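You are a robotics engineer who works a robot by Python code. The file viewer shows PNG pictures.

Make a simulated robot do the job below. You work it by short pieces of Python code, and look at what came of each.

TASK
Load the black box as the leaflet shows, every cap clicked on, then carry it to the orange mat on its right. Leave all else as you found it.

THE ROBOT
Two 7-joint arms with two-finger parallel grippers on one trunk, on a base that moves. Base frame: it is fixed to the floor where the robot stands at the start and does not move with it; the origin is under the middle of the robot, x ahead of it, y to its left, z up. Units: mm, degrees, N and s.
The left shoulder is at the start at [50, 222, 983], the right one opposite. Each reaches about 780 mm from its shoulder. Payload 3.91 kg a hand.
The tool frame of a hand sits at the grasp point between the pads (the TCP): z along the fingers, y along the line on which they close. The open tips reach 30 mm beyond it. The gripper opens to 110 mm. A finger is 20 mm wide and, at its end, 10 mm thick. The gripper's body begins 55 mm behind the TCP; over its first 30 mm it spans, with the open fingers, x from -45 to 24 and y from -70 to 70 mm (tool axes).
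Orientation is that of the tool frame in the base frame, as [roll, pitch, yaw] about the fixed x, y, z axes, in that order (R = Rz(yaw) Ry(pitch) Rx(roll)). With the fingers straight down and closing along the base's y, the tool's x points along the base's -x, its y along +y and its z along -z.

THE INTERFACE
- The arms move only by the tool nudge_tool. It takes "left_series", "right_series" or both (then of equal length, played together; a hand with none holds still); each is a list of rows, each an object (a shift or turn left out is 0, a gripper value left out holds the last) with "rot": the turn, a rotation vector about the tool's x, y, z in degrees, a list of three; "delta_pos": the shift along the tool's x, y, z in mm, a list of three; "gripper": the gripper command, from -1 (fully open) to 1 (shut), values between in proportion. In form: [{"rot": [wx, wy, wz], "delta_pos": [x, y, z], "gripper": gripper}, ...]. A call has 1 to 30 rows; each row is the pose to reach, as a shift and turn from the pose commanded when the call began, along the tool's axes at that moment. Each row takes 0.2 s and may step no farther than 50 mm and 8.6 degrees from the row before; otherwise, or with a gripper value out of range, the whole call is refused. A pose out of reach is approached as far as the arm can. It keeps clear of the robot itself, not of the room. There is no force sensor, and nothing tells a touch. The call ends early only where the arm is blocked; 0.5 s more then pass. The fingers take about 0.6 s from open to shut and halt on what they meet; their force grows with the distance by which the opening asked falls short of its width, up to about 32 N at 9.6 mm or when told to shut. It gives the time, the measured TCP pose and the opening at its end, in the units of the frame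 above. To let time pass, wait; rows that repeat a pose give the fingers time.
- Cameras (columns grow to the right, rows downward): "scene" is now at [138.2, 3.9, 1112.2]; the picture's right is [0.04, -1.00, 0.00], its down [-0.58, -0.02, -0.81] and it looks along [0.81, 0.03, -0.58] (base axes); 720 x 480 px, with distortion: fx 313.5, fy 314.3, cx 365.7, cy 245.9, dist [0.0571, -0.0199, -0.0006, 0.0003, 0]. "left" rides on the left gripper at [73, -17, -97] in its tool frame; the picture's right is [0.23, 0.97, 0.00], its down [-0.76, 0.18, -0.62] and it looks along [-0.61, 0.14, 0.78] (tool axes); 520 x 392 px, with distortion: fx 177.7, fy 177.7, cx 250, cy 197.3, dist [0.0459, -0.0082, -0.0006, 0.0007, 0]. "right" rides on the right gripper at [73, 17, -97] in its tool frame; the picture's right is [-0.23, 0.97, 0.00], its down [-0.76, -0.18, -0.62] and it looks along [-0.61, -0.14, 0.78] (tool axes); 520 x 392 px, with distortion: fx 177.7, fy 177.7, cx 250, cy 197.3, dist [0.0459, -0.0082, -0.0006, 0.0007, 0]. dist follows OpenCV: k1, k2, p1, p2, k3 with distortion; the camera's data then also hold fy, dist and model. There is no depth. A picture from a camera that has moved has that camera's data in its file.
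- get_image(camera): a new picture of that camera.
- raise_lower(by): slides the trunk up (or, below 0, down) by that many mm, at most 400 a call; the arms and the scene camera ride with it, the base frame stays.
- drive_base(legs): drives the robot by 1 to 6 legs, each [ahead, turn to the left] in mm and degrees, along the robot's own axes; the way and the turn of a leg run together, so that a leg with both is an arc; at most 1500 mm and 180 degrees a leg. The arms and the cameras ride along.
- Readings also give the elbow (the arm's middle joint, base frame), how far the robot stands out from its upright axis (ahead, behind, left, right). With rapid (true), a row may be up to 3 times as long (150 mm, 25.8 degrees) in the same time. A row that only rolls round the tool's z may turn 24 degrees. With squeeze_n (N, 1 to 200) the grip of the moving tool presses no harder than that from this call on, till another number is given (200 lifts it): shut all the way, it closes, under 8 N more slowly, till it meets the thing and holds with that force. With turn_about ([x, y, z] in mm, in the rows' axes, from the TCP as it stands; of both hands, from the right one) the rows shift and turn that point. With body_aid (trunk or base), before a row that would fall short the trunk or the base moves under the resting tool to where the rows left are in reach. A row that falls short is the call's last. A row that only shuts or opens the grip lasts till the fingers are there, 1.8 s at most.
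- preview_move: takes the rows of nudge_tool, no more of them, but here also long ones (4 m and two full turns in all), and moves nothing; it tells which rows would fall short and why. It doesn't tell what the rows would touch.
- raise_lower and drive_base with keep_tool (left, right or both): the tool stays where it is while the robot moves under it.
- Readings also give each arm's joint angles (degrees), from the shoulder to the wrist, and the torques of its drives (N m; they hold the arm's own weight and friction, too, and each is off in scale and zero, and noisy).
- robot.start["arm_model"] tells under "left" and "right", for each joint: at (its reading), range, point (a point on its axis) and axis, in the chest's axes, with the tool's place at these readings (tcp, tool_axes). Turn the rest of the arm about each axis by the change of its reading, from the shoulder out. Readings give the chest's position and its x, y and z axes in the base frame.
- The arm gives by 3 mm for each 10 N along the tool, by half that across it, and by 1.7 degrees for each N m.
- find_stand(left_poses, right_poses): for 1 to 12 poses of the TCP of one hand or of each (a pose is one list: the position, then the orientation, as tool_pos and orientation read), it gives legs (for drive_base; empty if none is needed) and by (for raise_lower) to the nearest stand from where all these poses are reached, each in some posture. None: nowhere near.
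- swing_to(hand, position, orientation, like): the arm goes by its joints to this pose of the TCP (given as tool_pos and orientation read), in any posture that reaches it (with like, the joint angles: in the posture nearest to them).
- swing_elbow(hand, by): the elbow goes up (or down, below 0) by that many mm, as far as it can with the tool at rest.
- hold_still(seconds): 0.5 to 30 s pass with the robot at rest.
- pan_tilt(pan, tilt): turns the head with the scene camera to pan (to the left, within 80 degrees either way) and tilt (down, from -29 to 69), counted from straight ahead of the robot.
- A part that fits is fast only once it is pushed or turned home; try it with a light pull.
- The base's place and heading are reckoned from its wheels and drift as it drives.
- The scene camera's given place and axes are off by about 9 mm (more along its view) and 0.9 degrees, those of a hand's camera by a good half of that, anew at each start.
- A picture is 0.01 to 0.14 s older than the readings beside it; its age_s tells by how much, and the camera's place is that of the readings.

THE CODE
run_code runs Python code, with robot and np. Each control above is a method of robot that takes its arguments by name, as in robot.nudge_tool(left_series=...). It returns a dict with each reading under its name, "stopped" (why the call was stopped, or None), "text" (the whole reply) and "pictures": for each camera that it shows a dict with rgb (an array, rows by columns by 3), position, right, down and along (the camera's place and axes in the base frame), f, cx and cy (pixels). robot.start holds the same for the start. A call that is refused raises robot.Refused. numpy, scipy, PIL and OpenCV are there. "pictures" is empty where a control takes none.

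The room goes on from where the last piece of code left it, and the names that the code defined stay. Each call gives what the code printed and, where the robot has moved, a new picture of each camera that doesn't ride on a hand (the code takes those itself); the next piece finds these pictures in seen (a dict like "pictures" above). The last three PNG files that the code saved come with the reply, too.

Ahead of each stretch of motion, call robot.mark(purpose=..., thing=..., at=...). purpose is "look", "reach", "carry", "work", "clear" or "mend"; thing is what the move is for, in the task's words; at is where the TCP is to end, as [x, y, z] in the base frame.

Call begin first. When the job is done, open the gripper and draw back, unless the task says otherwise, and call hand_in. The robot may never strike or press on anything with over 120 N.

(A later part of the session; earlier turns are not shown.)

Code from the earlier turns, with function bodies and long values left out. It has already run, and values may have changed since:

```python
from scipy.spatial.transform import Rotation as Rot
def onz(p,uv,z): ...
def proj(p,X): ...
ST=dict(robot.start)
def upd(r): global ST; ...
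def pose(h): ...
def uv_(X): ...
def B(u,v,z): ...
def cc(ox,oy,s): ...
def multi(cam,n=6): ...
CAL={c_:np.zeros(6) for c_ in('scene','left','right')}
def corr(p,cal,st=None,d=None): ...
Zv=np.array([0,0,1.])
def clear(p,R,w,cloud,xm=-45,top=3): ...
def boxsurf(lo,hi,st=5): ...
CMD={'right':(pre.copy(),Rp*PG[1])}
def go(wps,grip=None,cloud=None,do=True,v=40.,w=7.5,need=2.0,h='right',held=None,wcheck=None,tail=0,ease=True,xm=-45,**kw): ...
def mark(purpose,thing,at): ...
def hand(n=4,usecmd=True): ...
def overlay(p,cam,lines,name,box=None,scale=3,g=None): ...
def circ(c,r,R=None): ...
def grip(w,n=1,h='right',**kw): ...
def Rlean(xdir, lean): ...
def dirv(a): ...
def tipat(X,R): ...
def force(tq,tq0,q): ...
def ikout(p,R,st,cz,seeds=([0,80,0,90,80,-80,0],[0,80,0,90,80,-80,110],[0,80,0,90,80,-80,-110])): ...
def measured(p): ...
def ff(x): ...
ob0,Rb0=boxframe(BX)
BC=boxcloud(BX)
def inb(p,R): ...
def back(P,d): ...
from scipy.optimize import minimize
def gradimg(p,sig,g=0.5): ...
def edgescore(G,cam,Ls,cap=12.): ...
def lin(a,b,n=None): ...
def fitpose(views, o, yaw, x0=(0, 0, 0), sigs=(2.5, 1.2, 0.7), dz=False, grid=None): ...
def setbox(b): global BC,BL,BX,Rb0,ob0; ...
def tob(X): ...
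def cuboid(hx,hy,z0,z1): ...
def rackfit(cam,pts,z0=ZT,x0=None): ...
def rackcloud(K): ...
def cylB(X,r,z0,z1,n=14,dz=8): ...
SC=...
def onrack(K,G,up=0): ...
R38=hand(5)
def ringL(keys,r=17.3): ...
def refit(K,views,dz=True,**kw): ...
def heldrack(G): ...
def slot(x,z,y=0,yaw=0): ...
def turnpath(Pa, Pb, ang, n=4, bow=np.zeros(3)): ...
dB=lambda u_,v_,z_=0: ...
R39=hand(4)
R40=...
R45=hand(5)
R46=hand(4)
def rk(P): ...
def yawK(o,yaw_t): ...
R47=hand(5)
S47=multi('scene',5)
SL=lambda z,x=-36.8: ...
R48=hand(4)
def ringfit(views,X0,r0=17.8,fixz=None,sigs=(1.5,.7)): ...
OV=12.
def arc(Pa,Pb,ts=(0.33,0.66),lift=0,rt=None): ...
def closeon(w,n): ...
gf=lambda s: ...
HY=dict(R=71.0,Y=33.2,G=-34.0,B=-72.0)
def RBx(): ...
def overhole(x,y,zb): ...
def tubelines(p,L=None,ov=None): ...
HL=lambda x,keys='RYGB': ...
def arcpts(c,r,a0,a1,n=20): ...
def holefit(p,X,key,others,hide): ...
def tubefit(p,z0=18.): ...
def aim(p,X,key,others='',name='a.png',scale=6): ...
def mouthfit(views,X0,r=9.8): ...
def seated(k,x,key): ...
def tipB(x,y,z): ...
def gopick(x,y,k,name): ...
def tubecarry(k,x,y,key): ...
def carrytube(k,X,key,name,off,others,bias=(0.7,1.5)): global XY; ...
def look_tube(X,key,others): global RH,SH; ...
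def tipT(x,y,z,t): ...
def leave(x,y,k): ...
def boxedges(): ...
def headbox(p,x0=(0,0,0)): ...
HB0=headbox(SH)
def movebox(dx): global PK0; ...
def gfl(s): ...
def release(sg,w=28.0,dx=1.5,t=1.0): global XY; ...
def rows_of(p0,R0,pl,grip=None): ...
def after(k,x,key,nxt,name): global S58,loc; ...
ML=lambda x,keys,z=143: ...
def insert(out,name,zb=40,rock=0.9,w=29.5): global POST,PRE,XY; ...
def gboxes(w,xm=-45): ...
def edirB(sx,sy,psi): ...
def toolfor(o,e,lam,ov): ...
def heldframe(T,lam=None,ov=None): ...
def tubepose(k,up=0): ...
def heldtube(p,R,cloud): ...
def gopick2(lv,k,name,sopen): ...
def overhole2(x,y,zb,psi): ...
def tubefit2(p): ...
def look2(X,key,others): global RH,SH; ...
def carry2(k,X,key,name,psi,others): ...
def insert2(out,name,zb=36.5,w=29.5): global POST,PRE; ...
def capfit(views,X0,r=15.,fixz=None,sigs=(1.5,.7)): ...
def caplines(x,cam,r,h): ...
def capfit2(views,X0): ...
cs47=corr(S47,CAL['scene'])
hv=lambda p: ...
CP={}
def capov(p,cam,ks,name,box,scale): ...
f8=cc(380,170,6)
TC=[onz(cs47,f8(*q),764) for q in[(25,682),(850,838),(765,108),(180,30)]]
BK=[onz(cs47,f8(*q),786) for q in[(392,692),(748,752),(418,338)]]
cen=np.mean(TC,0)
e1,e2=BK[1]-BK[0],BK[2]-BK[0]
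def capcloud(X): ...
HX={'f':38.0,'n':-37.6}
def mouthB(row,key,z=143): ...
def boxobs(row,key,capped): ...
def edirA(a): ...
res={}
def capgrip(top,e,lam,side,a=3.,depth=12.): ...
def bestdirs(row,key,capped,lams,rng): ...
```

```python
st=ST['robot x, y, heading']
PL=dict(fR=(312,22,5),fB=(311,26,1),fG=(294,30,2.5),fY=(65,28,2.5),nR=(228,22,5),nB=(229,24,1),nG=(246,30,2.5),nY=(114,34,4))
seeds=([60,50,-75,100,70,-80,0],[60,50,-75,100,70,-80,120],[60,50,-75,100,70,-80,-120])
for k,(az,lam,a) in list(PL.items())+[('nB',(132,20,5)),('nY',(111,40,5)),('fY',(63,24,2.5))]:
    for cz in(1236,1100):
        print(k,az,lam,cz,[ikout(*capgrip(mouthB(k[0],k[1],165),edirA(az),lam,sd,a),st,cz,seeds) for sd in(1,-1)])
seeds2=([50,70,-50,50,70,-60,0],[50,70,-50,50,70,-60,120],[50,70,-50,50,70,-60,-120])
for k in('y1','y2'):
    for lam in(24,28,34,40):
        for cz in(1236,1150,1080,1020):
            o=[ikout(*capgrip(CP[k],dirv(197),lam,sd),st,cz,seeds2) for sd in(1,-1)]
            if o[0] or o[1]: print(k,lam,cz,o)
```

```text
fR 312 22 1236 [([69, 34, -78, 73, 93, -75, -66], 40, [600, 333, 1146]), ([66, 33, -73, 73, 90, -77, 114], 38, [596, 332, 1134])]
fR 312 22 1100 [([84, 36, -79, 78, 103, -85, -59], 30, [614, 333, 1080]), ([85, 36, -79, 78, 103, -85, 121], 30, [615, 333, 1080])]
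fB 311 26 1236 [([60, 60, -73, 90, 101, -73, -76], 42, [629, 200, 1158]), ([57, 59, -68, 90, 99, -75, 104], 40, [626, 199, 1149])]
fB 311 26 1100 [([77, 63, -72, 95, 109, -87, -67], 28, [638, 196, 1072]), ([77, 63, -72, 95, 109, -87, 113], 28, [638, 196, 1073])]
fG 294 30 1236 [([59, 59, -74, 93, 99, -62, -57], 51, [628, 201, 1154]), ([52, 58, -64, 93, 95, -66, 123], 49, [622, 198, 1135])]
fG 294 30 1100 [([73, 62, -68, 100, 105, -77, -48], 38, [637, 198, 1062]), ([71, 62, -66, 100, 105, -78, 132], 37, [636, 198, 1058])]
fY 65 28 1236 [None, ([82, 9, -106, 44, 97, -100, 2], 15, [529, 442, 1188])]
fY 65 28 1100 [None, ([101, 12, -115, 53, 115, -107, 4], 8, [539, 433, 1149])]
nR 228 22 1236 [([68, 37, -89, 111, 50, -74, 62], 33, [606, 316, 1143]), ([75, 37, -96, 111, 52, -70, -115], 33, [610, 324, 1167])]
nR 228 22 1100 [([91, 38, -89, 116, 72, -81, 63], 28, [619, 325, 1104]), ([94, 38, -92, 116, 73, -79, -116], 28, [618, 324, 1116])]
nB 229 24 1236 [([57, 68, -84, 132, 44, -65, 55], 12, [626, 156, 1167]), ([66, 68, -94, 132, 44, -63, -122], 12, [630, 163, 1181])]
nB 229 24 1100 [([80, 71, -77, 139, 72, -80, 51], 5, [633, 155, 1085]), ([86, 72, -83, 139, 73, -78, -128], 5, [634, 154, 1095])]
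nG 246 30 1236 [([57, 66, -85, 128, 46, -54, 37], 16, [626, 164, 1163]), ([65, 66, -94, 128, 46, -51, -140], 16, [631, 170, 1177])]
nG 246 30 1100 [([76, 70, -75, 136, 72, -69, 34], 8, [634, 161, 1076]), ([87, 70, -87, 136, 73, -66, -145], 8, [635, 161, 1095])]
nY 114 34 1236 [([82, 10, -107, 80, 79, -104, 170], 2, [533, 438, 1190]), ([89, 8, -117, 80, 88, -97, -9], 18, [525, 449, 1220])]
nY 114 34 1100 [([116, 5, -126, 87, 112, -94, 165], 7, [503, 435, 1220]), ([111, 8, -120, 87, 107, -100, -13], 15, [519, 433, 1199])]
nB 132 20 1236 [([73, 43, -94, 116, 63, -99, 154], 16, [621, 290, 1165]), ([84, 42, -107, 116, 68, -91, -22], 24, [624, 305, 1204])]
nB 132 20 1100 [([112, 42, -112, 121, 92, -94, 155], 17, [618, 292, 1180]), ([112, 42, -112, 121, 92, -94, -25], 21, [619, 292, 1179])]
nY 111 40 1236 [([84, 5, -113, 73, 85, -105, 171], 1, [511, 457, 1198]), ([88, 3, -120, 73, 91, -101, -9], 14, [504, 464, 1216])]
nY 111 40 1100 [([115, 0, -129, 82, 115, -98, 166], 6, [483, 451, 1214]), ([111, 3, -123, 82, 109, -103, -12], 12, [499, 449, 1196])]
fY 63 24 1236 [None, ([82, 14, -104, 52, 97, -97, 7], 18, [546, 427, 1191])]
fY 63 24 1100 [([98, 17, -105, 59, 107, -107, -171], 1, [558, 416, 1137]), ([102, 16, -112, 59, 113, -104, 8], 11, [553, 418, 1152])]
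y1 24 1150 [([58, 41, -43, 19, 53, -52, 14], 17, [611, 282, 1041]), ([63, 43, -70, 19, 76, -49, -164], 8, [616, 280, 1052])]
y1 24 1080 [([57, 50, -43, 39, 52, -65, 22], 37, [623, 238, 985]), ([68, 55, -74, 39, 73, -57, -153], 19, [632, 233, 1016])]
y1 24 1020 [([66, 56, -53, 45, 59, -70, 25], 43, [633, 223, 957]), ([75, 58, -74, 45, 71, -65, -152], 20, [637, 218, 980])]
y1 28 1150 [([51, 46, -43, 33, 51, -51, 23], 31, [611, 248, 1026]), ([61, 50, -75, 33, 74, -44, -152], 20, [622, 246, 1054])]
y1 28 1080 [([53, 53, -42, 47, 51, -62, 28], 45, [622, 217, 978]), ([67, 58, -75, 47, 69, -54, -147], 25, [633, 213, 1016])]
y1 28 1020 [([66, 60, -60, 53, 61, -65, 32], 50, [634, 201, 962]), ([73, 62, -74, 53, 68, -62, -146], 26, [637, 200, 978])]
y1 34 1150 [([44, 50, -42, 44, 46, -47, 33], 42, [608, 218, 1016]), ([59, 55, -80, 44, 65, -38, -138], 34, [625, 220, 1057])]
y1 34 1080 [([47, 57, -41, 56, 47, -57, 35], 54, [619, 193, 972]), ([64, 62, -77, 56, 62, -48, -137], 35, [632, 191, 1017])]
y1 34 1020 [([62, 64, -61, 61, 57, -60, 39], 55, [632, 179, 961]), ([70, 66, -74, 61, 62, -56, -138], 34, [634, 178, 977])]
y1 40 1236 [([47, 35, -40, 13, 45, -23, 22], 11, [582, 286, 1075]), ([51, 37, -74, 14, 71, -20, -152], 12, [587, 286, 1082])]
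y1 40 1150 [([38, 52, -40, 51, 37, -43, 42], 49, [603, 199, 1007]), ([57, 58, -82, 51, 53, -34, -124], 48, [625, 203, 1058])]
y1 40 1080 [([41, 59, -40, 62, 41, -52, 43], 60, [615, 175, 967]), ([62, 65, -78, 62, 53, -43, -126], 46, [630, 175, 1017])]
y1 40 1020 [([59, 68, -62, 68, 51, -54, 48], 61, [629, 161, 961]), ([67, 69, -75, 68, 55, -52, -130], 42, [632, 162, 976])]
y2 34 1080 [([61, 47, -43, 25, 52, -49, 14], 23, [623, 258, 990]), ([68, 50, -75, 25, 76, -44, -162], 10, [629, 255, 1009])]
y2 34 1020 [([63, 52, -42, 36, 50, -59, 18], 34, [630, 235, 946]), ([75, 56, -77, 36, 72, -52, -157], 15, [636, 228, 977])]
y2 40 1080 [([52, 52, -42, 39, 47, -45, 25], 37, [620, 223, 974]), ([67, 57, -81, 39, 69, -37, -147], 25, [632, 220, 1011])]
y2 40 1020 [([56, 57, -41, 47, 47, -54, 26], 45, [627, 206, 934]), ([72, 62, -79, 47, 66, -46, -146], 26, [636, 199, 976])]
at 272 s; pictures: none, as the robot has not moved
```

```python
print([uv_(x) for x in TC],[uv_(x) for x in BK],uv_(CP['b1']))
def pickdirs(k,lam,a,side=1,w=42,rng=range(180,371,10),skip=()):
    cl={n:v for n,v in SC.items() if (n in('trim','block') or n.startswith('cap_')) and n!='cap_'+k and n[4:] not in skip}
    return [(az,)+clear(*capgrip(CP[k],dirv(az),lam,side,a),w,cl,top=1)[0][::2] for az in rng]
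for k,lam,a in(('r1',22,5),('r2',22,5),('b1',24,1),('b2',26,1),('g1',30,2.5),('g2',30,2.5)): print(k,pickdirs(k,lam,a,rng=range(230,351,10)))
print('b1',pickdirs('b1',24,1,rng=range(70,121,10)),pickdirs('b1',24,4,rng=range(260,291,5)))
print('y1',pickdirs('y1',27,2.5,-1,rng=range(170,231,10),skip=('g1','g2','r1','r2')));print('y2',pickdirs('y2',36,4,-1,rng=range(170,231,10),skip=('y1','g1','g2','r1','r2')))
```

```text
[array([642.1, 438. , 764. ]), array([674.8, 145.1, 764. ]), array([1103.6,  185.8,  764. ]), array([1070.9,  478.1,  764. ])] [array([666.5, 308.4, 786. ]), array([682.6, 186.5, 786. ]), array([854.7, 326.3, 786. ])] [708.2 164.8 767. ]
r1 [(230, -1.6, 'block'), (240, 1.0, 'block'), (250, 3.6, 'block'), (260, 8.0, 'block'), (270, 12.0, 'trim'), (280, 12.0, 'trim'), (290, 8.4, 'block'), (300, 4.3, 'block'), (310, 0.4, 'block'), (320, -0.5, 'block'), (330, -2.9, 'block'), (340, -2.6, 'block'), (350, -3.1, 'block')]
r2 [(230, -1.5, 'block'), (240, 1.3, 'block'), (250, 3.8, 'block'), (260, 8.2, 'block'), (270, 13.2, 'block'), (280, 13.6, 'block'), (290, 8.6, 'block'), (300, 4.5, 'block'), (310, 0.7, 'block'), (320, -0.2, 'block'), (330, -2.7, 'block'), (340, -2.4, 'block'), (350, -2.9, 'block')]
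b1 [(230, -4.0, 'trim'), (240, -4.2, 'trim'), (250, -4.8, 'trim'), (260, -4.4, 'trim'), (270, -1.4, 'trim'), (280, -1.1, 'trim'), (290, -4.8, 'trim'), (300, -4.6, 'trim'), (310, -4.7, 'trim'), (320, -3.8, 'trim'), (330, -2.6, 'block'), (340, -4.4, 'block'), (350, -4.8, 'block')]
b2 [(230, 33.5, 'trim'), (240, 36.5, 'trim'), (250, 40.3, 'trim'), (260, 44.7, 'trim'), (270, 49.8, 'trim'), (280, 50.2, 'trim'), (290, 45.2, 'trim'), (300, 40.7, 'trim'), (310, 36.8, 'trim'), (320, 33.7, 'trim'), (330, 31.6, 'trim'), (340, 30.3, 'trim'), (350, 30.0, 'trim')]
g1 [(230, -2.2, 'trim'), (240, -0.9, 'trim'), (250, 0.8, 'trim'), (260, 4.2, 'trim'), (270, 8.2, 'trim'), (280, 8.7, 'trim'), (290, 4.6, 'trim'), (300, 1.0, 'trim'), (310, -0.7, 'trim'), (320, -2.1, 'trim'), (330, -3.3, 'trim'), (340, -4.8, 'trim'), (350, -4.2, 'trim')]
g2 [(230, -1.1, 'trim'), (240, 0.3, 'trim'), (250, 2.9, 'trim'), (260, 7.1, 'trim'), (270, 12.1, 'trim'), (280, 12.4, 'trim'), (290, 7.5, 'trim'), (300, 3.1, 'trim'), (310, 0.4, 'trim'), (320, -1.0, 'trim'), (330, -2.2, 'trim'), (340, -3.1, 'trim'), (350, -3.9, 'trim')]
b1 [(70, -4.5, 'block'), (80, -4.6, 'block'), (90, -0.9, 'trim'), (100, -1.0, 'trim'), (110, -4.1, 'block'), (120, -3.9, 'trim')] [(260, -2.5, 'trim'), (265, -1.1, 'trim'), (270, -0.9, 'trim'), (275, -0.6, 'trim'), (280, -1.0, 'trim'), (285, -1.4, 'trim'), (290, -2.3, 'trim')]
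y1 [(170, 7.7, 'trim'), (180, 8.7, 'trim'), (190, 8.8, 'trim'), (200, 8.0, 'trim'), (210, 7.8, 'trim'), (220, 8.8, 'cap_y2'), (230, 6.1, 'cap_y2')]
y2 [(170, 21.9, 'trim'), (180, 23.9, 'trim'), (190, 25.3, 'trim'), (200, 24.3, 'trim'), (210, 24.2, 'trim'), (220, 25.2, 'trim'), (230, 27.1, 'trim')]
at 272 s; pictures: none, as the robot has not moved
```

```python
DEP=11.
def cg(top,e,g): return capgrip(top,e,g[0],g[1],g[2],DEP)     # g = (lean, side, a)
def capframe(T,g):
    p0,R0=cg([0,0,0],np.array([1.,0,0]),g); Rf=T[1]*R0.inv(); return T[0]-Rf.apply(p0),Rf
def heldcap(g):
    def fn(p,R,cloud):
        o,Rf=capframe((p,R),g); out=[]
        for n,X in cloud.items():
            Xl=Rf.inv().apply(X-o); dr=np.hypot(Xl[:,0],Xl[:,1])-15; dz=np.maximum(Xl[:,2],-14.5-Xl[:,2])
            out.append((round(float((np.hypot(np.maximum(dr,0),np.maximum(dz,0))+np.minimum(np.maximum(dr,dz),0)).min()),1),'cap',n))
        return min(out)
    return fn
def capinhand(p,g,x0=(0,0,0),fixz=None):
    cam=p['cam']; o,Rf=capframe(p['T'],g); c=Rf.inv().apply(cam['position']-o); az=np.degrees(np.arctan2(c[1],c[0]))
    def model(x):
        z=x[2] if fixz is None else fixz-o[2]
        if g[1]>0: Ls=[arcpts([x[0],x[1],z-.3],14.6,az+135,az+225,16),arcpts([x[0],x[1],z-.6],14.6,az-50,az+50,10),arcpts([x[0],x[1],z-14.2],15,az-70,az+70,24)]
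        else: Ls=[arcpts([x[0],x[1],z-1],14.9,-50,50,16),arcpts([x[0],x[1],z-1],14.9,130,230,16)]
        return [Rf.apply(l)+o for l in Ls]
    x=np.array(x0,float)
    for sg in(1.8,1.1,.7):
        G=gradimg(p,sg,0.8); x=minimize(lambda x:-edgescore(G,cam,model(x))+0.02*x[2]**2,x,method='Nelder-Mead',options=dict(initial_simplex=np.vstack([x,x+np.eye(3)*sg]),xatol=.03,fatol=1e-5)).x
    if fixz is not None: x[2]=fixz-o[2]
    return x,model(x)
def gocap(lv,k,az,g,name,sopen,w=42,off=np.zeros(3),lift=15,do=True):
    P=cg(CP[k]+off,dirv(az),g); up=lambda d:(P[0]+[0,0,d],P[1]); pre=(back(P,30)[0]+[0,0,35],P[1])
    if do: mark('reach',name,P[0])
    r=go(lv+arc(lv[-1],pre,lift=lift)+[pre,(back(P,8)[0]+[0,0,12],P[1],25),(*P,9)],grip=lambda s:None if s<sopen else w,cloud=SC,v=45,w=8.2,need=1.5,squeeze_n=200,do=do)
    if r:
        global RC
        p=RC=hand(4); x,Ls=capinhand(p,g,fixz=CP[k][2]); print('cap in grip',np.round(x,1),'err',np.mean([uv_(m[0]-CMD['right'][0]) for m in measured(p)],0))
        overlay(p,p['cam'],Ls,'c.png',box=(170,90,350,270),scale=5,g=(0.9,)); return x
P0=CMD['right']; GC=(22,1,5)
lv=[(*back(P0,16),12),(*back(P0,42),25),toolfor(ob0+Rb0.apply([-30,-140,190]),edirB(-1,-1,25),20,OV)]
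cx=gocap(lv,'r1',268,GC,'red cap',2.2)
S58=multi('scene',6); hb=headbox(S58,HB0)-HB0; print('box moved',hb); movebox(hb)
overlay(S58,corr(S58,CAL['scene']),ML(38,'RYGB')+ML(-38,'RYGB'),'b.png',box=(235,245,365,325),scale=8,g=(0.8,))
```

```text
clear (3.9, 'tip-', 't_B2', 0.74) arm 123 jm 8
err [0.5 0.6 0.3] 0.2 w 42.3 q [ 34.1  78.6 -81.5  87.1  98.  -23.6 -35.5] cz 1237.0
cap in grip [-2.   1.8  0.1] err [-0.5  0.3 -0.8]
box moved [ 0.  -0.   0.1]
{'x': 706.2, 'y': 311.5, 'z': 750.9, 'yaw': 0.7}
at 275 s; pictures: scene, c.png, b.png
```

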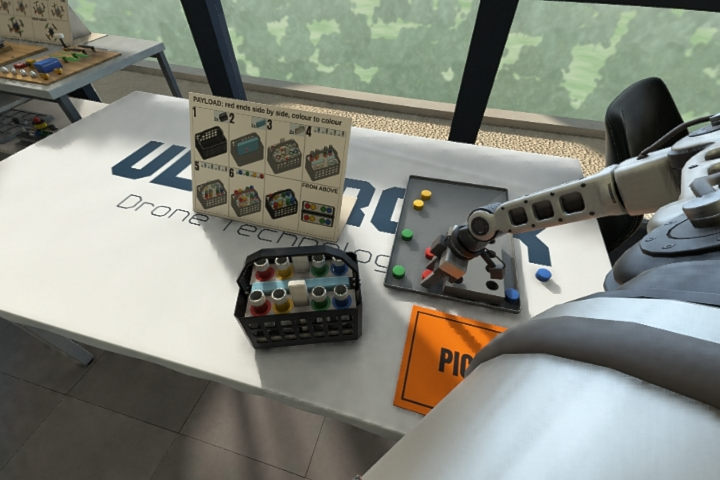

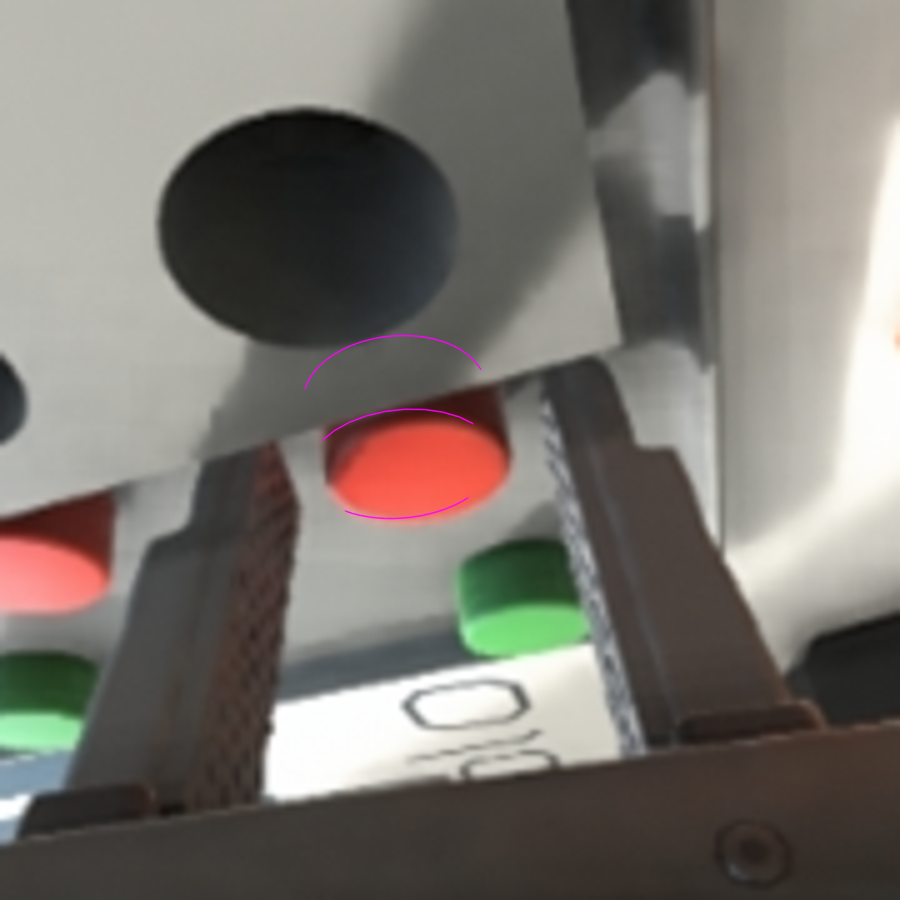

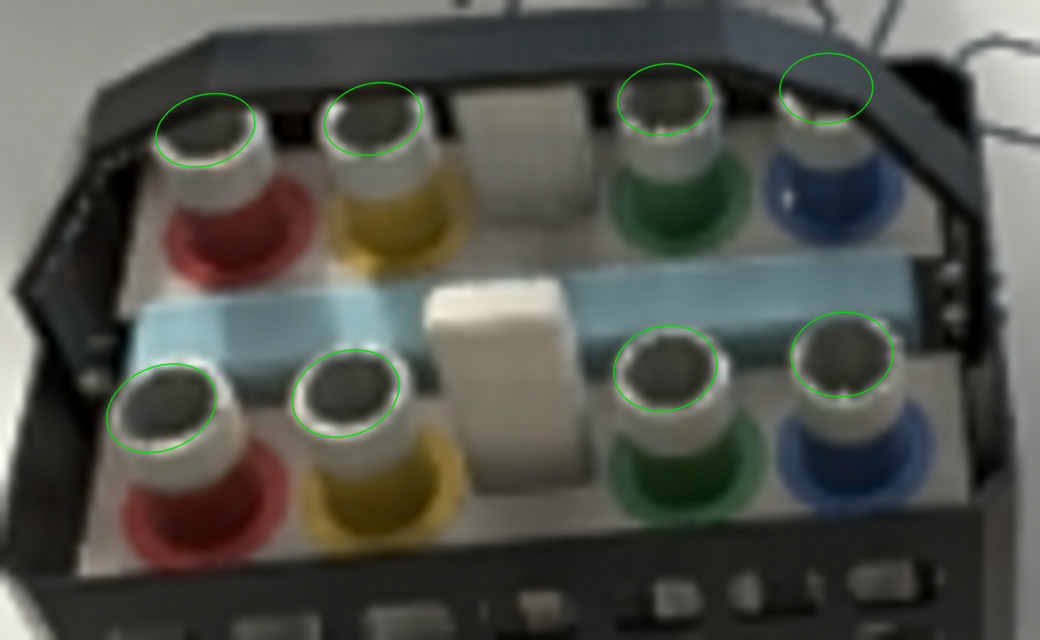

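```python
def capat(x,y,z,az,g,off=(0,0,0)):
    e=edirA(az); Rf=Rot.from_euler('z',np.degrees(np.arctan2(e[1],e[0])),degrees=True)
    return cg(ob0+Rb0.apply([x,y,z])-Rf.apply(off),e,g)
def shut():
    r=upd(robot.nudge_tool(right_series=[{'gripper':1.0}],squeeze_n=200)); print('width',ST['right_width'],uv_(pose('right')[0]-CMD['right'][0])); return 27.5<ST['right_width']<31.5
def mouthfit2(p,X0,hide=None,fixz=None):
    cam=p['cam']; az=np.degrees(np.arctan2(cam['position'][1]-X0[1],cam['position'][0]-X0[0]))
    def model(x):
        c=[x[0],x[1],fixz or X0[2]]; cl=[c[0],c[1],c[2]-15]
        Ls=[arcpts(c,9.8,az-85,az+85,22),arcpts(cl,12,az-60,az+60,12)]+[lin(np.array(c)+12*np.array([np.cos(a),np.sin(a),-.15]),np.array(c)+12*np.array([np.cos(a),np.sin(a),-1.3]),6) for a in np.radians([az+84,az-84])]
        return Ls
    x=np.array(X0[:2],float)
    for sg in(1.3,.7):
        G=gradimg(p,sg,0.8); x=minimize(lambda x:-edgescore(G,cam,model(x)),x,method='Nelder-Mead',options=dict(initial_simplex=np.vstack([x,x+np.eye(2)*sg]),xatol=.02,fatol=1e-5)).x
    return np.r_[x,fixz or X0[2]],model(x)
def caplook(row,key,g,x0,hbox=None):
    global RH,SH
    p=RH=hand(6); SH=multi('scene',6); cs=corr(SH,CAL['scene'])
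    xc,Lc=capinhand(p,g,x0); o,Rf=capframe(p['T'],g); C=o+Rf.apply(xc); M,Lm=mouthfit2(p,mouthB(row,key))
    d=tob(M)[:2]-tob(C)[:2]; print('cap in hand',np.round(xc,1),'cap',tob(C),'mouth',tob(M),'shift',np.round(d,1),'err',np.mean([Rb0.inv().apply(m[0]-CMD['right'][0]) for m in measured(RH)],0))
    overlay(p,p['cam'],[(l,(0,220,0)) for l in Lc]+Lm,'a.png',box=(190,110,330,230),scale=7,g=(0.8,))
    q=proj(cs,np.atleast_2d(M))[0].astype(int); overlay(SH,cs,[(circ(C-[0,0,z_],15),(0,220,0)) for z_ in(0,14.3)]+[circ(M,9.8)],'b.png',box=(q[0]-35,q[1]-45,q[0]+35,q[1]+25),scale=12,g=(0.7,)); return d,C,M,xc
if shut():
    SC.pop('cap_r1'); P0=CMD['right']; off=(-2.5,0,0); X,Y=HX['n'],HY['R']+0.5
    wps=[(P0[0]+[0,0,10],P0[1],10),(back(P0,20)[0]+[0,0,40],P0[1],25),capat(40,-165,165,262,GC),capat(-5,-110,222,250,GC),capat(-46,10,222,232,GC),capat(X-6,Y-12,196,228,GC,off),(*capat(X,Y,175.5,228,GC,off),15)]
    mark('carry','red cap',capat(X,Y,145.5,228,GC,off)[0])
    r=go(wps,cloud=SC,held=heldcap(GC),v=45,need=4)
    if r: cout=caplook('n','R',GC,off)
```

```text
width 28.4 [0.3 0.8 0.4]
clear (0.7, 'cap', 'handle', 4.47) arm 122 jm 15
NOT RUN
at 276 s; pictures: scene
```

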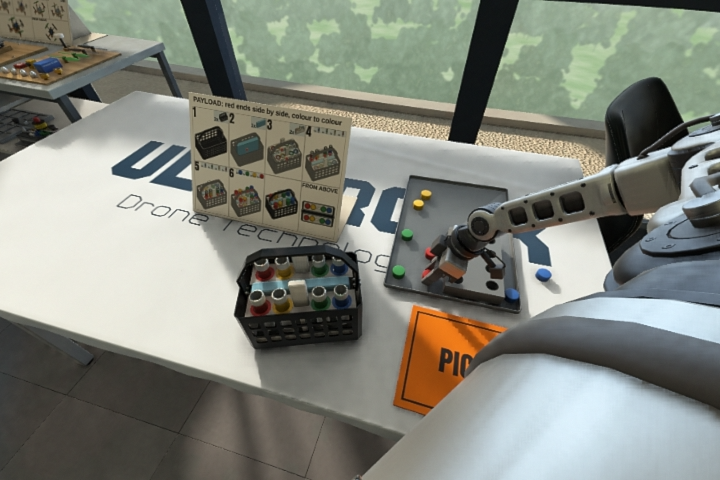

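```python
wps=[(P0[0]+[0,0,10],P0[1],10),(back(P0,20)[0]+[0,0,40],P0[1],25),capat(40,-165,170,262,GC),capat(-8,-105,232,250,GC),capat(-48,0,230,232,GC),capat(X-8,Y-14,198,228,GC,off),(*capat(X,Y,175.5,228,GC,off),15)]
r=go(wps,cloud=SC,held=heldcap(GC),v=45,need=4)
if r: cout=caplook('n','R',GC,off)
```

```text
clear (7.1, 'fin-', 'handle', 7.0) arm 123 jm 14
err [ 0.3 -0.3 -0.6] 0.3 w 28.4 q [ 56.5  36.1 -74.3 112.9  45.2 -82.6  55.7] cz 1239.7
cap in hand [-2.9  0.3  0.5] cap [-37.3  71.9 176. ] mouth [-34.8  72.8 143. ] shift [2.4 0.9] err [-0.5  0.1  0. ]
at 280 s; pictures: scene, a.png, b.png
```

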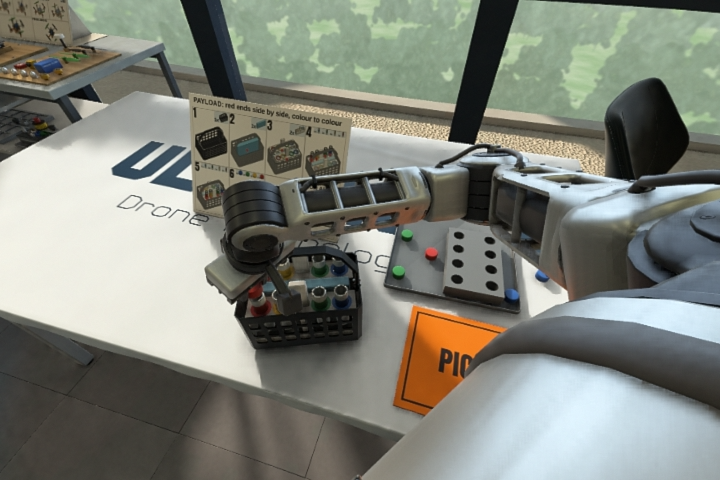

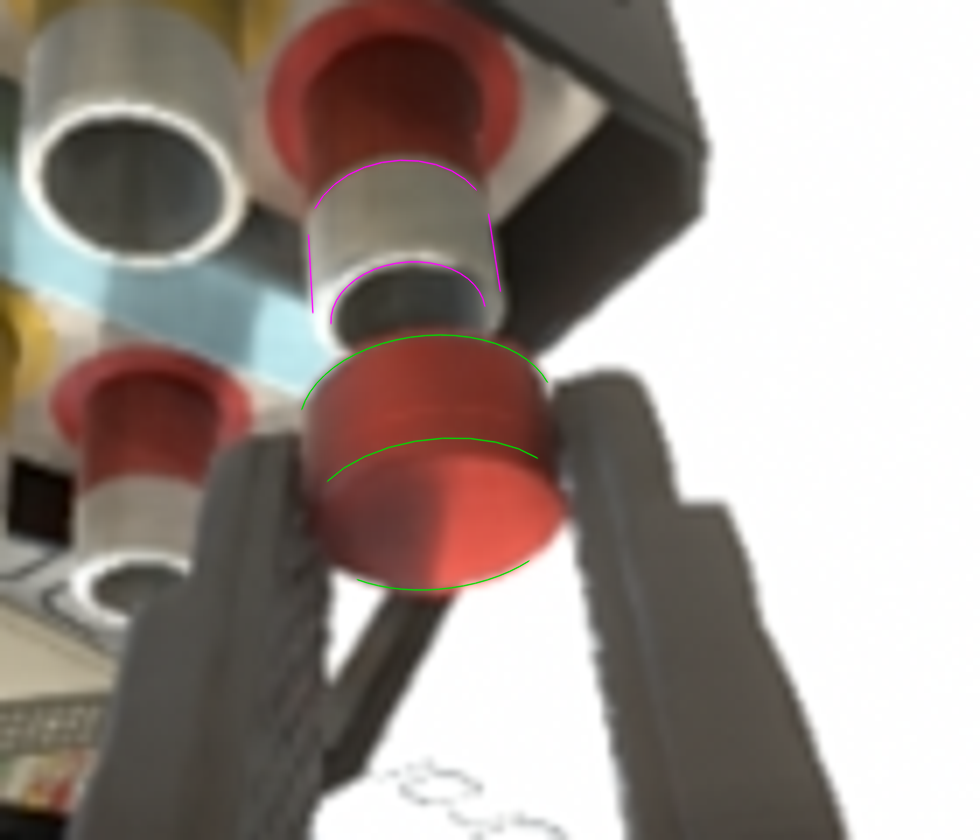

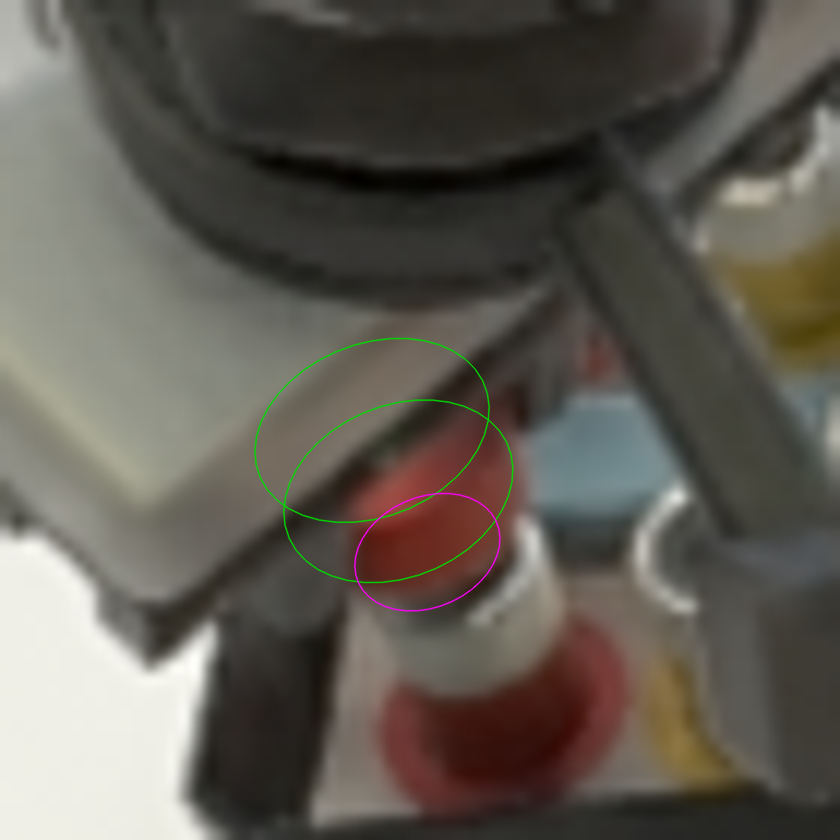

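```python
p=RH; cam=p['cam']
def circfit(p,X0,r,a0,a1,freez=False):
    cam=p['cam']; az=np.degrees(np.arctan2(cam['position'][1]-X0[1],cam['position'][0]-X0[0])); x=np.array(X0,float); n=3 if freez else 2
    m=lambda x:arcpts(np.r_[x,X0[2]][:3],r,az+a0,az+a1,40); x=x[:n]
    for sg in(1.5,.7):
        G=gradimg(p,sg,0.8); x=minimize(lambda x:-edgescore(G,cam,[m(x)]),x,method='Nelder-Mead',options=dict(initial_simplex=np.vstack([x,x+np.eye(n)*sg]),xatol=.02,fatol=1e-5)).x
    return np.r_[x,X0[2]][:3],m(x)
Ls=[]
for nm,X0,r_,a0,a1,fz in[('ring nR',mouthB('n','R',107.5),17.7,-110,30,0),('mouth nY',mouthB('n','Y'),9.8,0,360,0),('mouth nY z',mouthB('n','Y'),9.8,0,360,1),('mouth nG',mouthB('n','G'),9.8,0,360,0),('ring nG',mouthB('n','G',107.5),17.7,-110,60,0),('ring fR',mouthB('f','R',107.5),17.7,-100,100,0),('mouth nB',mouthB('n','B'),9.8,0,360,0),('mouth fG',mouthB('f','G'),9.8,0,360,0)]:
    X,l=circfit(p,X0,r_,a0,a1,fz); print(nm,tob(X)); Ls.append(l)
overlay(p,cam,Ls,'a.png',box=(0,0,400,300),scale=3,g=(0.7,))
```

```text
ring nR [-37.3  72.  107.5]
mouth nY [-36.4  35.4 143. ]
mouth nY z [-32.1  36.6 139.4]
mouth nG [-36.4 -32.5 143. ]
ring nG [-37.4 -32.5 107.5]
ring fR [ 37.6  72.7 107.5]
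mouth nB [-36.2 -70.6 143. ]
mouth fG [ 40.4 -32.1 143. ]
at 280 s; pictures: a.png
```

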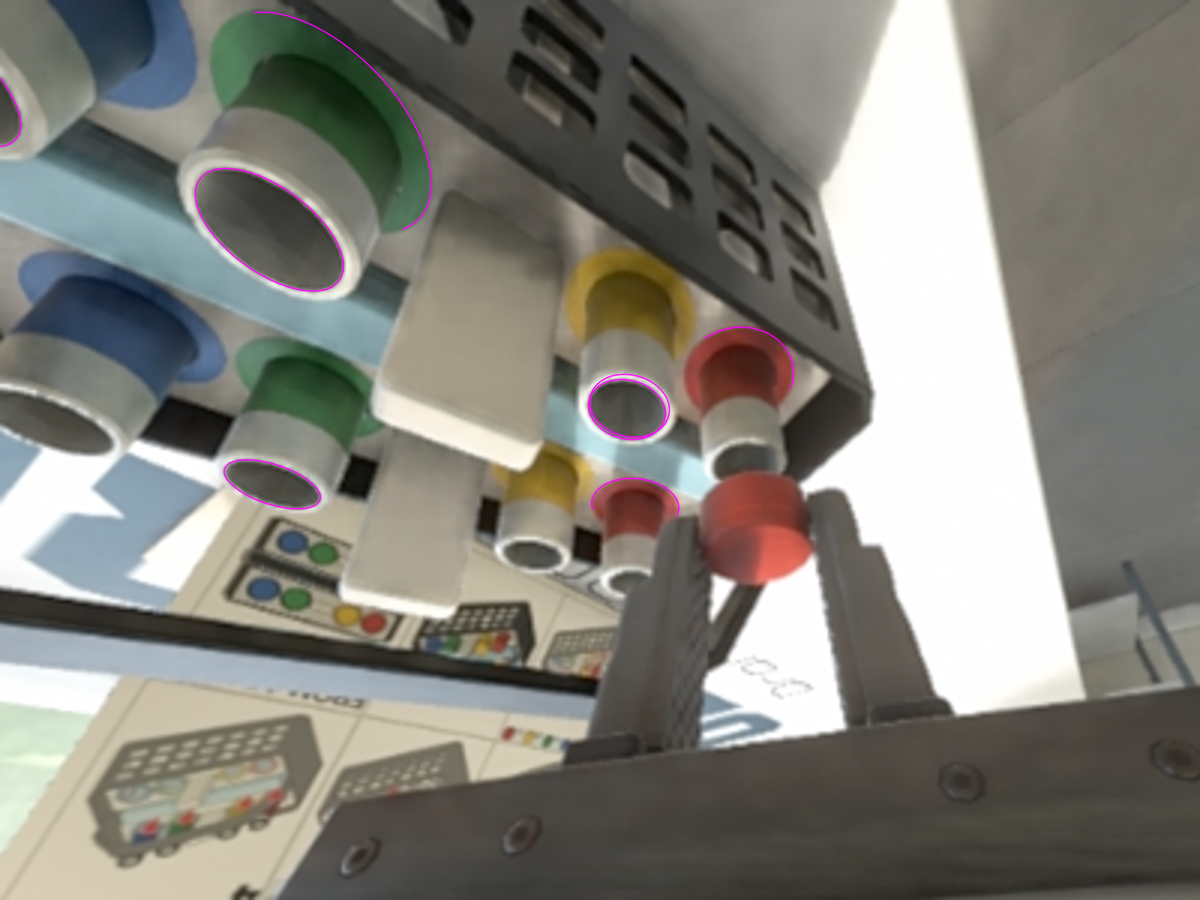

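```python
d,C,M,xc=cout; d=np.array([1.9,0.4]); p0,R0=CMD['right']; zc=tob(C)[2]
PZ=lambda z_:(p0+Rb0.apply([d[0],d[1],z_-zc]),R0)
tq0=np.array(ST['right_joint torques'])
def give():
    p=multi('right',1); e=np.mean([Rb0.inv().apply(m[0]-CMD['right'][0]) for m in measured(p)],0); print('   give',e,'F',force(ST['right_joint torques'],tq0,ST['right_joint angles']),'w',ST['right_width']); return e
mark('work','red cap',PZ(146)[0])
r=go([(*PZ(163),7),(*PZ(152),4)],cloud=BC,need=2); e=give()
Ra=hand(3); overlay(Ra,Ra['cam'],[],'a.png',box=(190,110,330,230),scale=6,g=(0.8,))
```

```text
clear (8.2, 'fin-', 'handle', 0.49) arm 104 jm 32
err [-0.1 -0.3 -0.2] 0.2 w 28.4 q [ 54.2  35.9 -75.5 110.5  42.7 -79.4  55. ] cz 1239.7
   give [-0.3 -0.4  0.2] F [ 0.6 -1.2  0.7] w 28.4
at 281 s; pictures: scene, a.png
```

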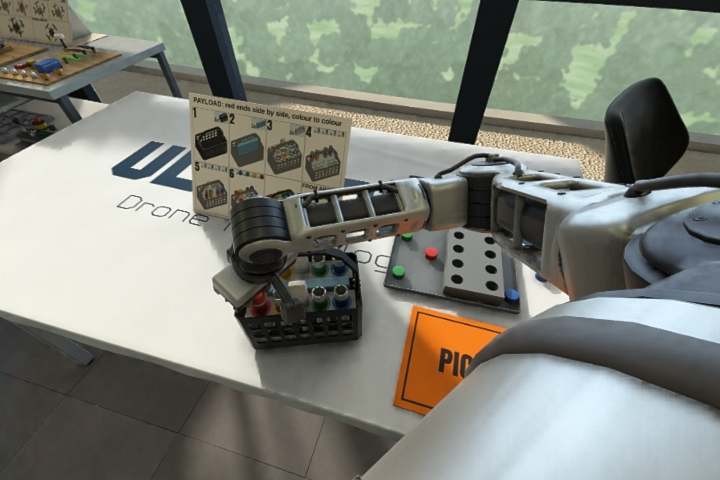

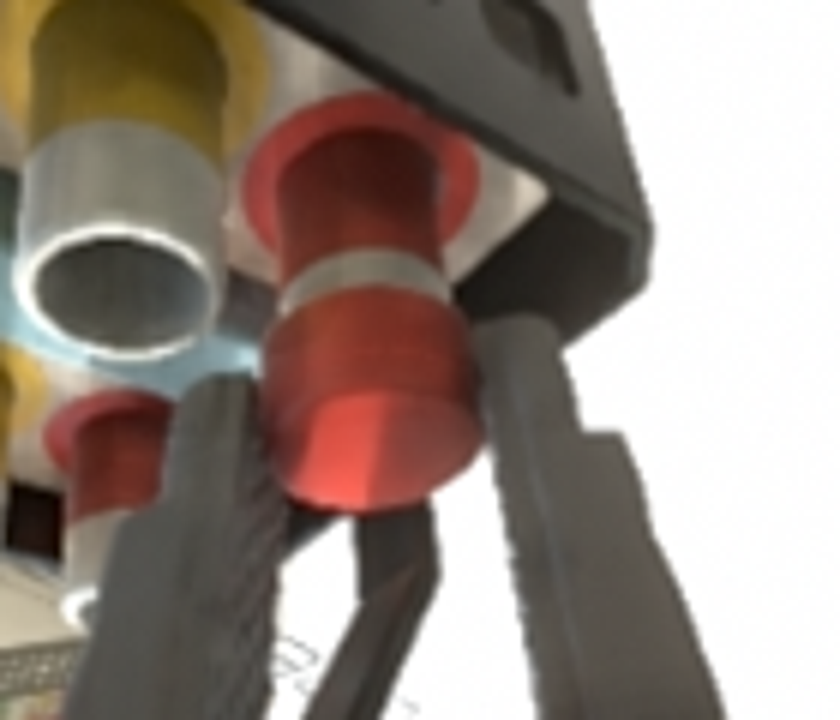

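```python
for z_ in(145,141,138):
    r=go([(*PZ(z_),4)]); e=give(); print('cap top at',round(z_+e[2],1))
    if e[2]>7.5: break
Rb_=hand(3); overlay(Rb_,Rb_['cam'],[],'a.png',box=(190,110,330,230),scale=6,g=(0.8,)); print(capinhand(Rb_,GC,xc)[0])
```

```text
err [0.2 0.1 2.7] 0.5 w 28.4 q [ 53.7  35.8 -75.6 109.8  42.3 -78.6  54.7] cz 1239.4
   give [0.3 0.5 3.1] F [ 0.1 -0.9  5.3] w 28.4
cap top at 148.1
err [-1.4  1.3  5.9] 0.8 w 28.4 q [ 53.5  35.6 -75.7 109.8  41.6 -78.5  54.9] cz 1239.5
   give [-0.8  1.9  6.6] F [0.3 2.9 9.1] w 28.4
cap top at 147.6
err [-1.   1.8  8.7] 1.1 w 28.4 q [ 53.4  35.6 -75.6 109.8  41.2 -78.2  54.9] cz 1238.9
   give [-0.5  1.5  9.8] F [ 0.5  2.8 13.9] w 28.4
cap top at 147.8
[-3.9 -0.4  0.1]
at 283 s; pictures: scene, a.png
```

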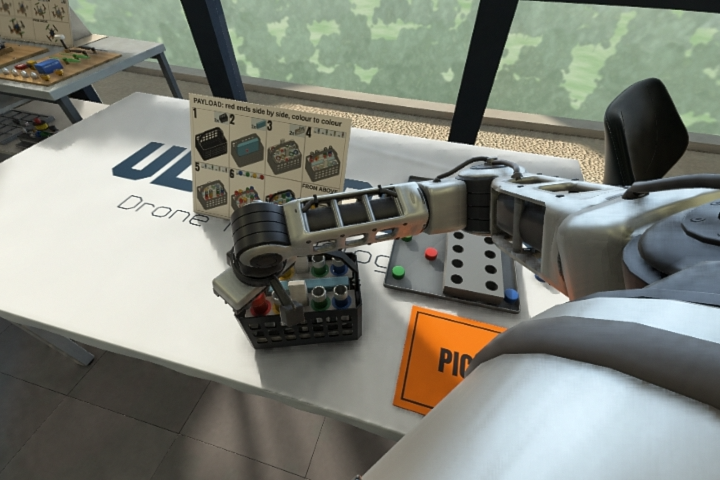

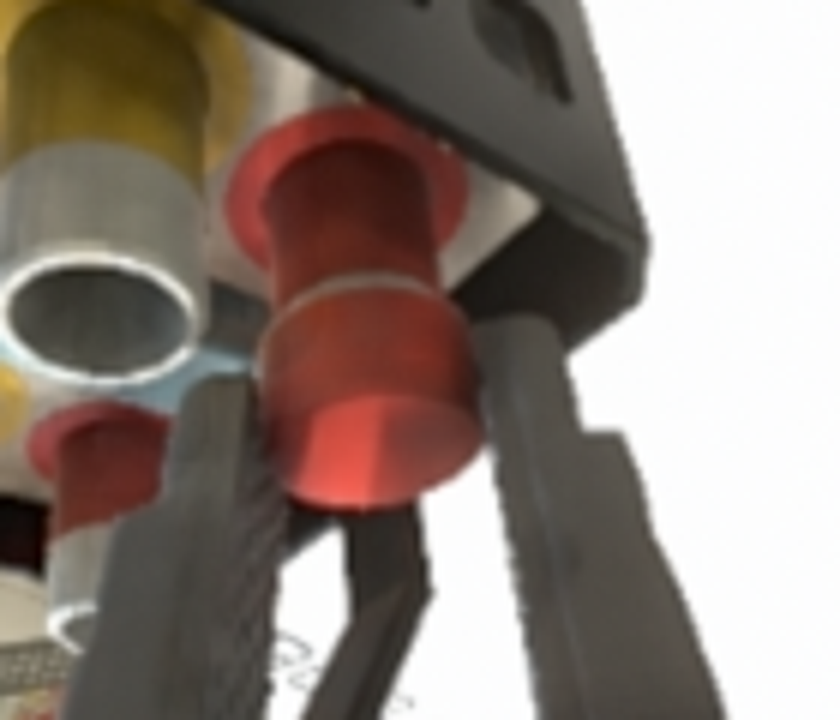

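```python
r=go([(*PZ(155),6)],cloud=BC,need=2); e=give()
Rc_=hand(3); overlay(Rc_,Rc_['cam'],[],'a.png',box=(190,110,330,230),scale=6,g=(0.8,))
```

```text
clear (6.1, 'rail', 'handle', 0.33) arm 94 jm 34
err [-1.3  0.2  0. ] 0.3 w 28.4 q [ 54.2  35.7 -75.  110.6  42.8 -80.   54.9] cz 1238.6
   give [-0.6  1.5 -0.1] F [-0.4  1.1 -1.4] w 28.4
at 284 s; pictures: scene, a.png
```

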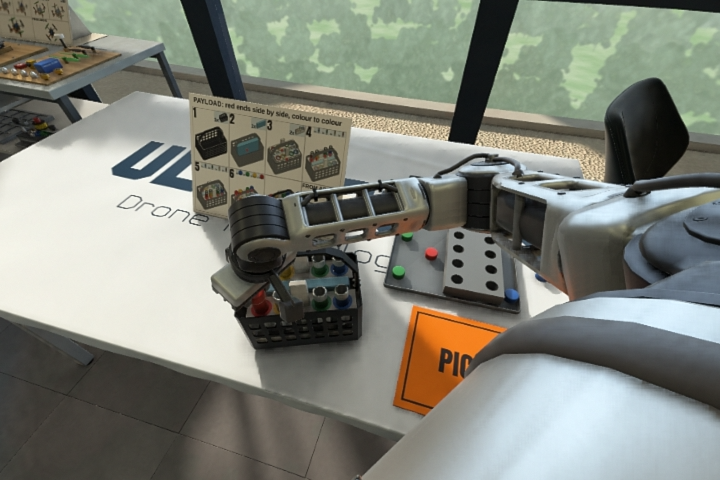

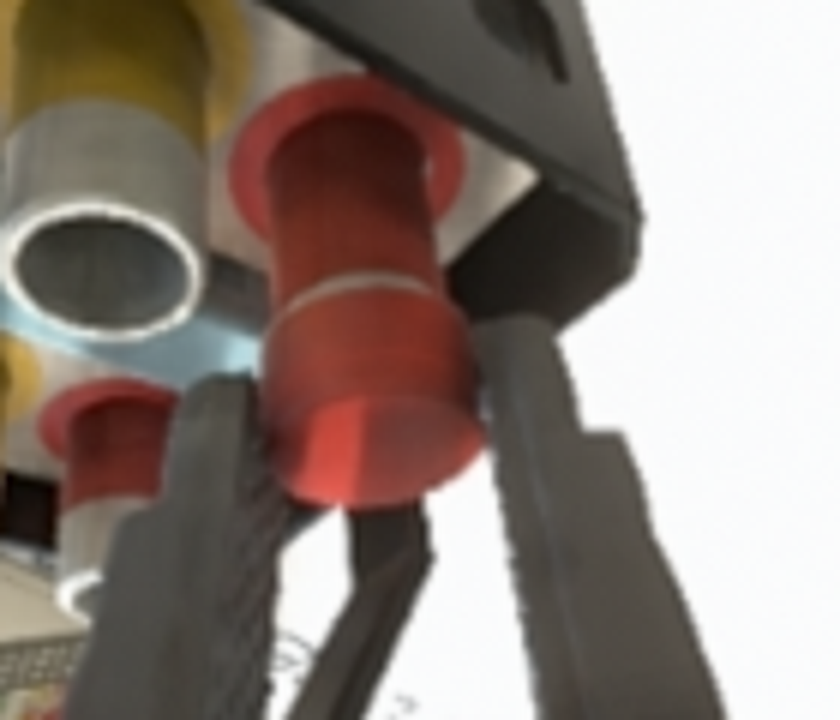

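```python
def capped(row,key): SC['c_'+row+key]=cylB(mouthB(row,key),15,ob0[2]+133,ob0[2]+148,n=24,dz=5)
def boxcheck(name='b.png'):
    global S58
    S58=multi('scene',6); hb=headbox(S58,HB0)-HB0; print('box moved',hb); movebox(hb)
    overlay(S58,corr(S58,CAL['scene']),[(circ(mouthB(k[2],k[3],147.5),14.3),(0,220,0)) for k in SC if k.startswith('c_')],name,box=(235,245,365,325),scale=8,g=(0.8,))
r=go([(*PZ(148),6)]); mark('clear','red cap',back(CMD['right'],45)[0]); grip(34.5); capped('n','R')
P0=CMD['right']; lv=[(*back(P0,16),12),(back(P0,42)[0]+[0,0,5],P0[1],25),capat(-50,0,232,232,GC),capat(-8,-105,234,250,GC)]
cx=gocap(lv,'r2',282,GC,'red cap',2.6,lift=25)
boxcheck()
```

```text
err [-1.8  0.8  1. ] 0.4 w 28.4 q [ 53.5  35.5 -75.3 110.   42.  -79.2  54.9] cz 1238.7
width 34.8
clear (2.7, 'tip+', 'c_nR', 0.75) arm 104 jm 14
err [ 1.3  0.4 -0.9] 0.4 w 42.5 q [ 36.3  67.8 -72.2  58.8 118.6 -43.7 -77.2] cz 1238.8
cap in grip [0.7 7.6 0.1] err [ 0.8  0.9 -0.7]
box moved [ 0.  -0.1 -0.1]
{'x': 706.2, 'y': 311.4, 'z': 750.9, 'yaw': 0.6}
at 289 s; pictures: scene, c.png, b.png
```

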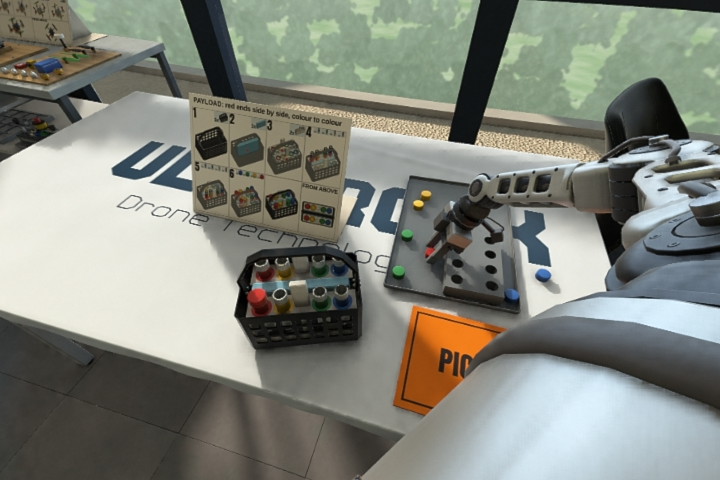

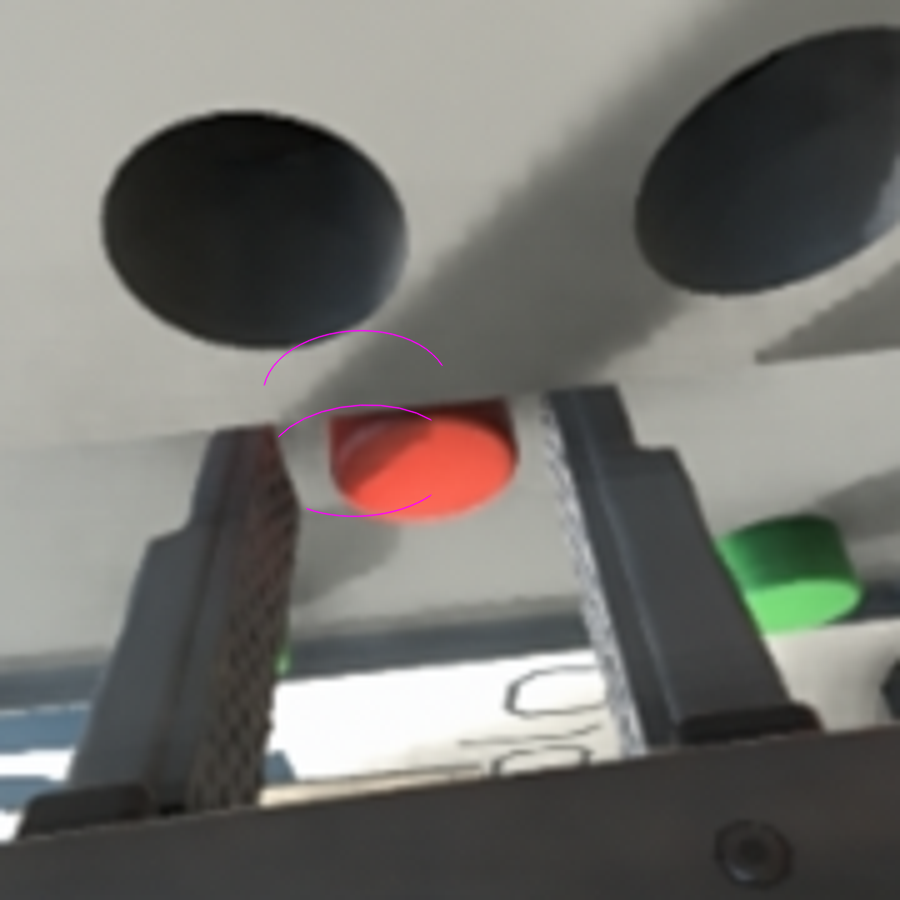

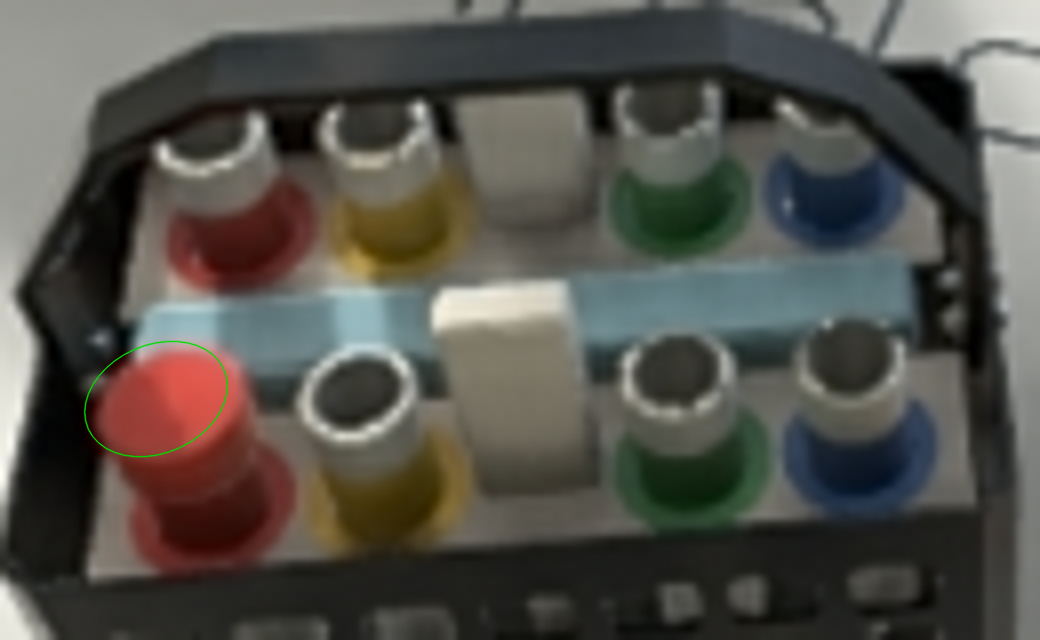

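```python
def mouthB(row,key,z=144): return ob0+Rb0.apply([HX[row],HY[key]+0.5,z])
def liftoff(): P0=CMD['right']; return [(P0[0]+[0,0,10],P0[1],10),(back(P0,20)[0]+[0,0,40],P0[1],25)]
if shut():
    SC.pop('cap_r2'); off=(-2.8,0,0); X,Y=HX['f']+0.5,HY['R']+1.2
    wps=liftoff()+[capat(85,-150,165,290,GC),capat(64,-30,208,306,GC),capat(X+8,Y-14,198,312,GC,off),(*capat(X,Y,176.5,312,GC,off),15)]
    mark('carry','red cap',capat(X,Y,147.5,312,GC,off)[0])
    r=go(wps,cloud=SC,held=heldcap(GC),v=45,need=4)
    if r: cout=caplook('f','R',GC,off)
```

```text
width 28.3 [ 1.   0.9 -1. ]
clear (7.9, 'fin+', 'handle', 6.0) arm 123 jm 33
err [-1.2 -1.9 -0.1] 0.3 w 28.3 q [ 66.8  34.3 -73.5  74.9  90.8 -77.8 -64.4] cz 1238.1
cap in hand [-2.6  0.3  0.6] cap [ 38.5  71.3 177.3] mouth [ 36.4  74.9 144. ] shift [-2.1  3.6] err [-1.1 -1.4  0.5]
at 293 s; pictures: scene, a.png, b.png
```

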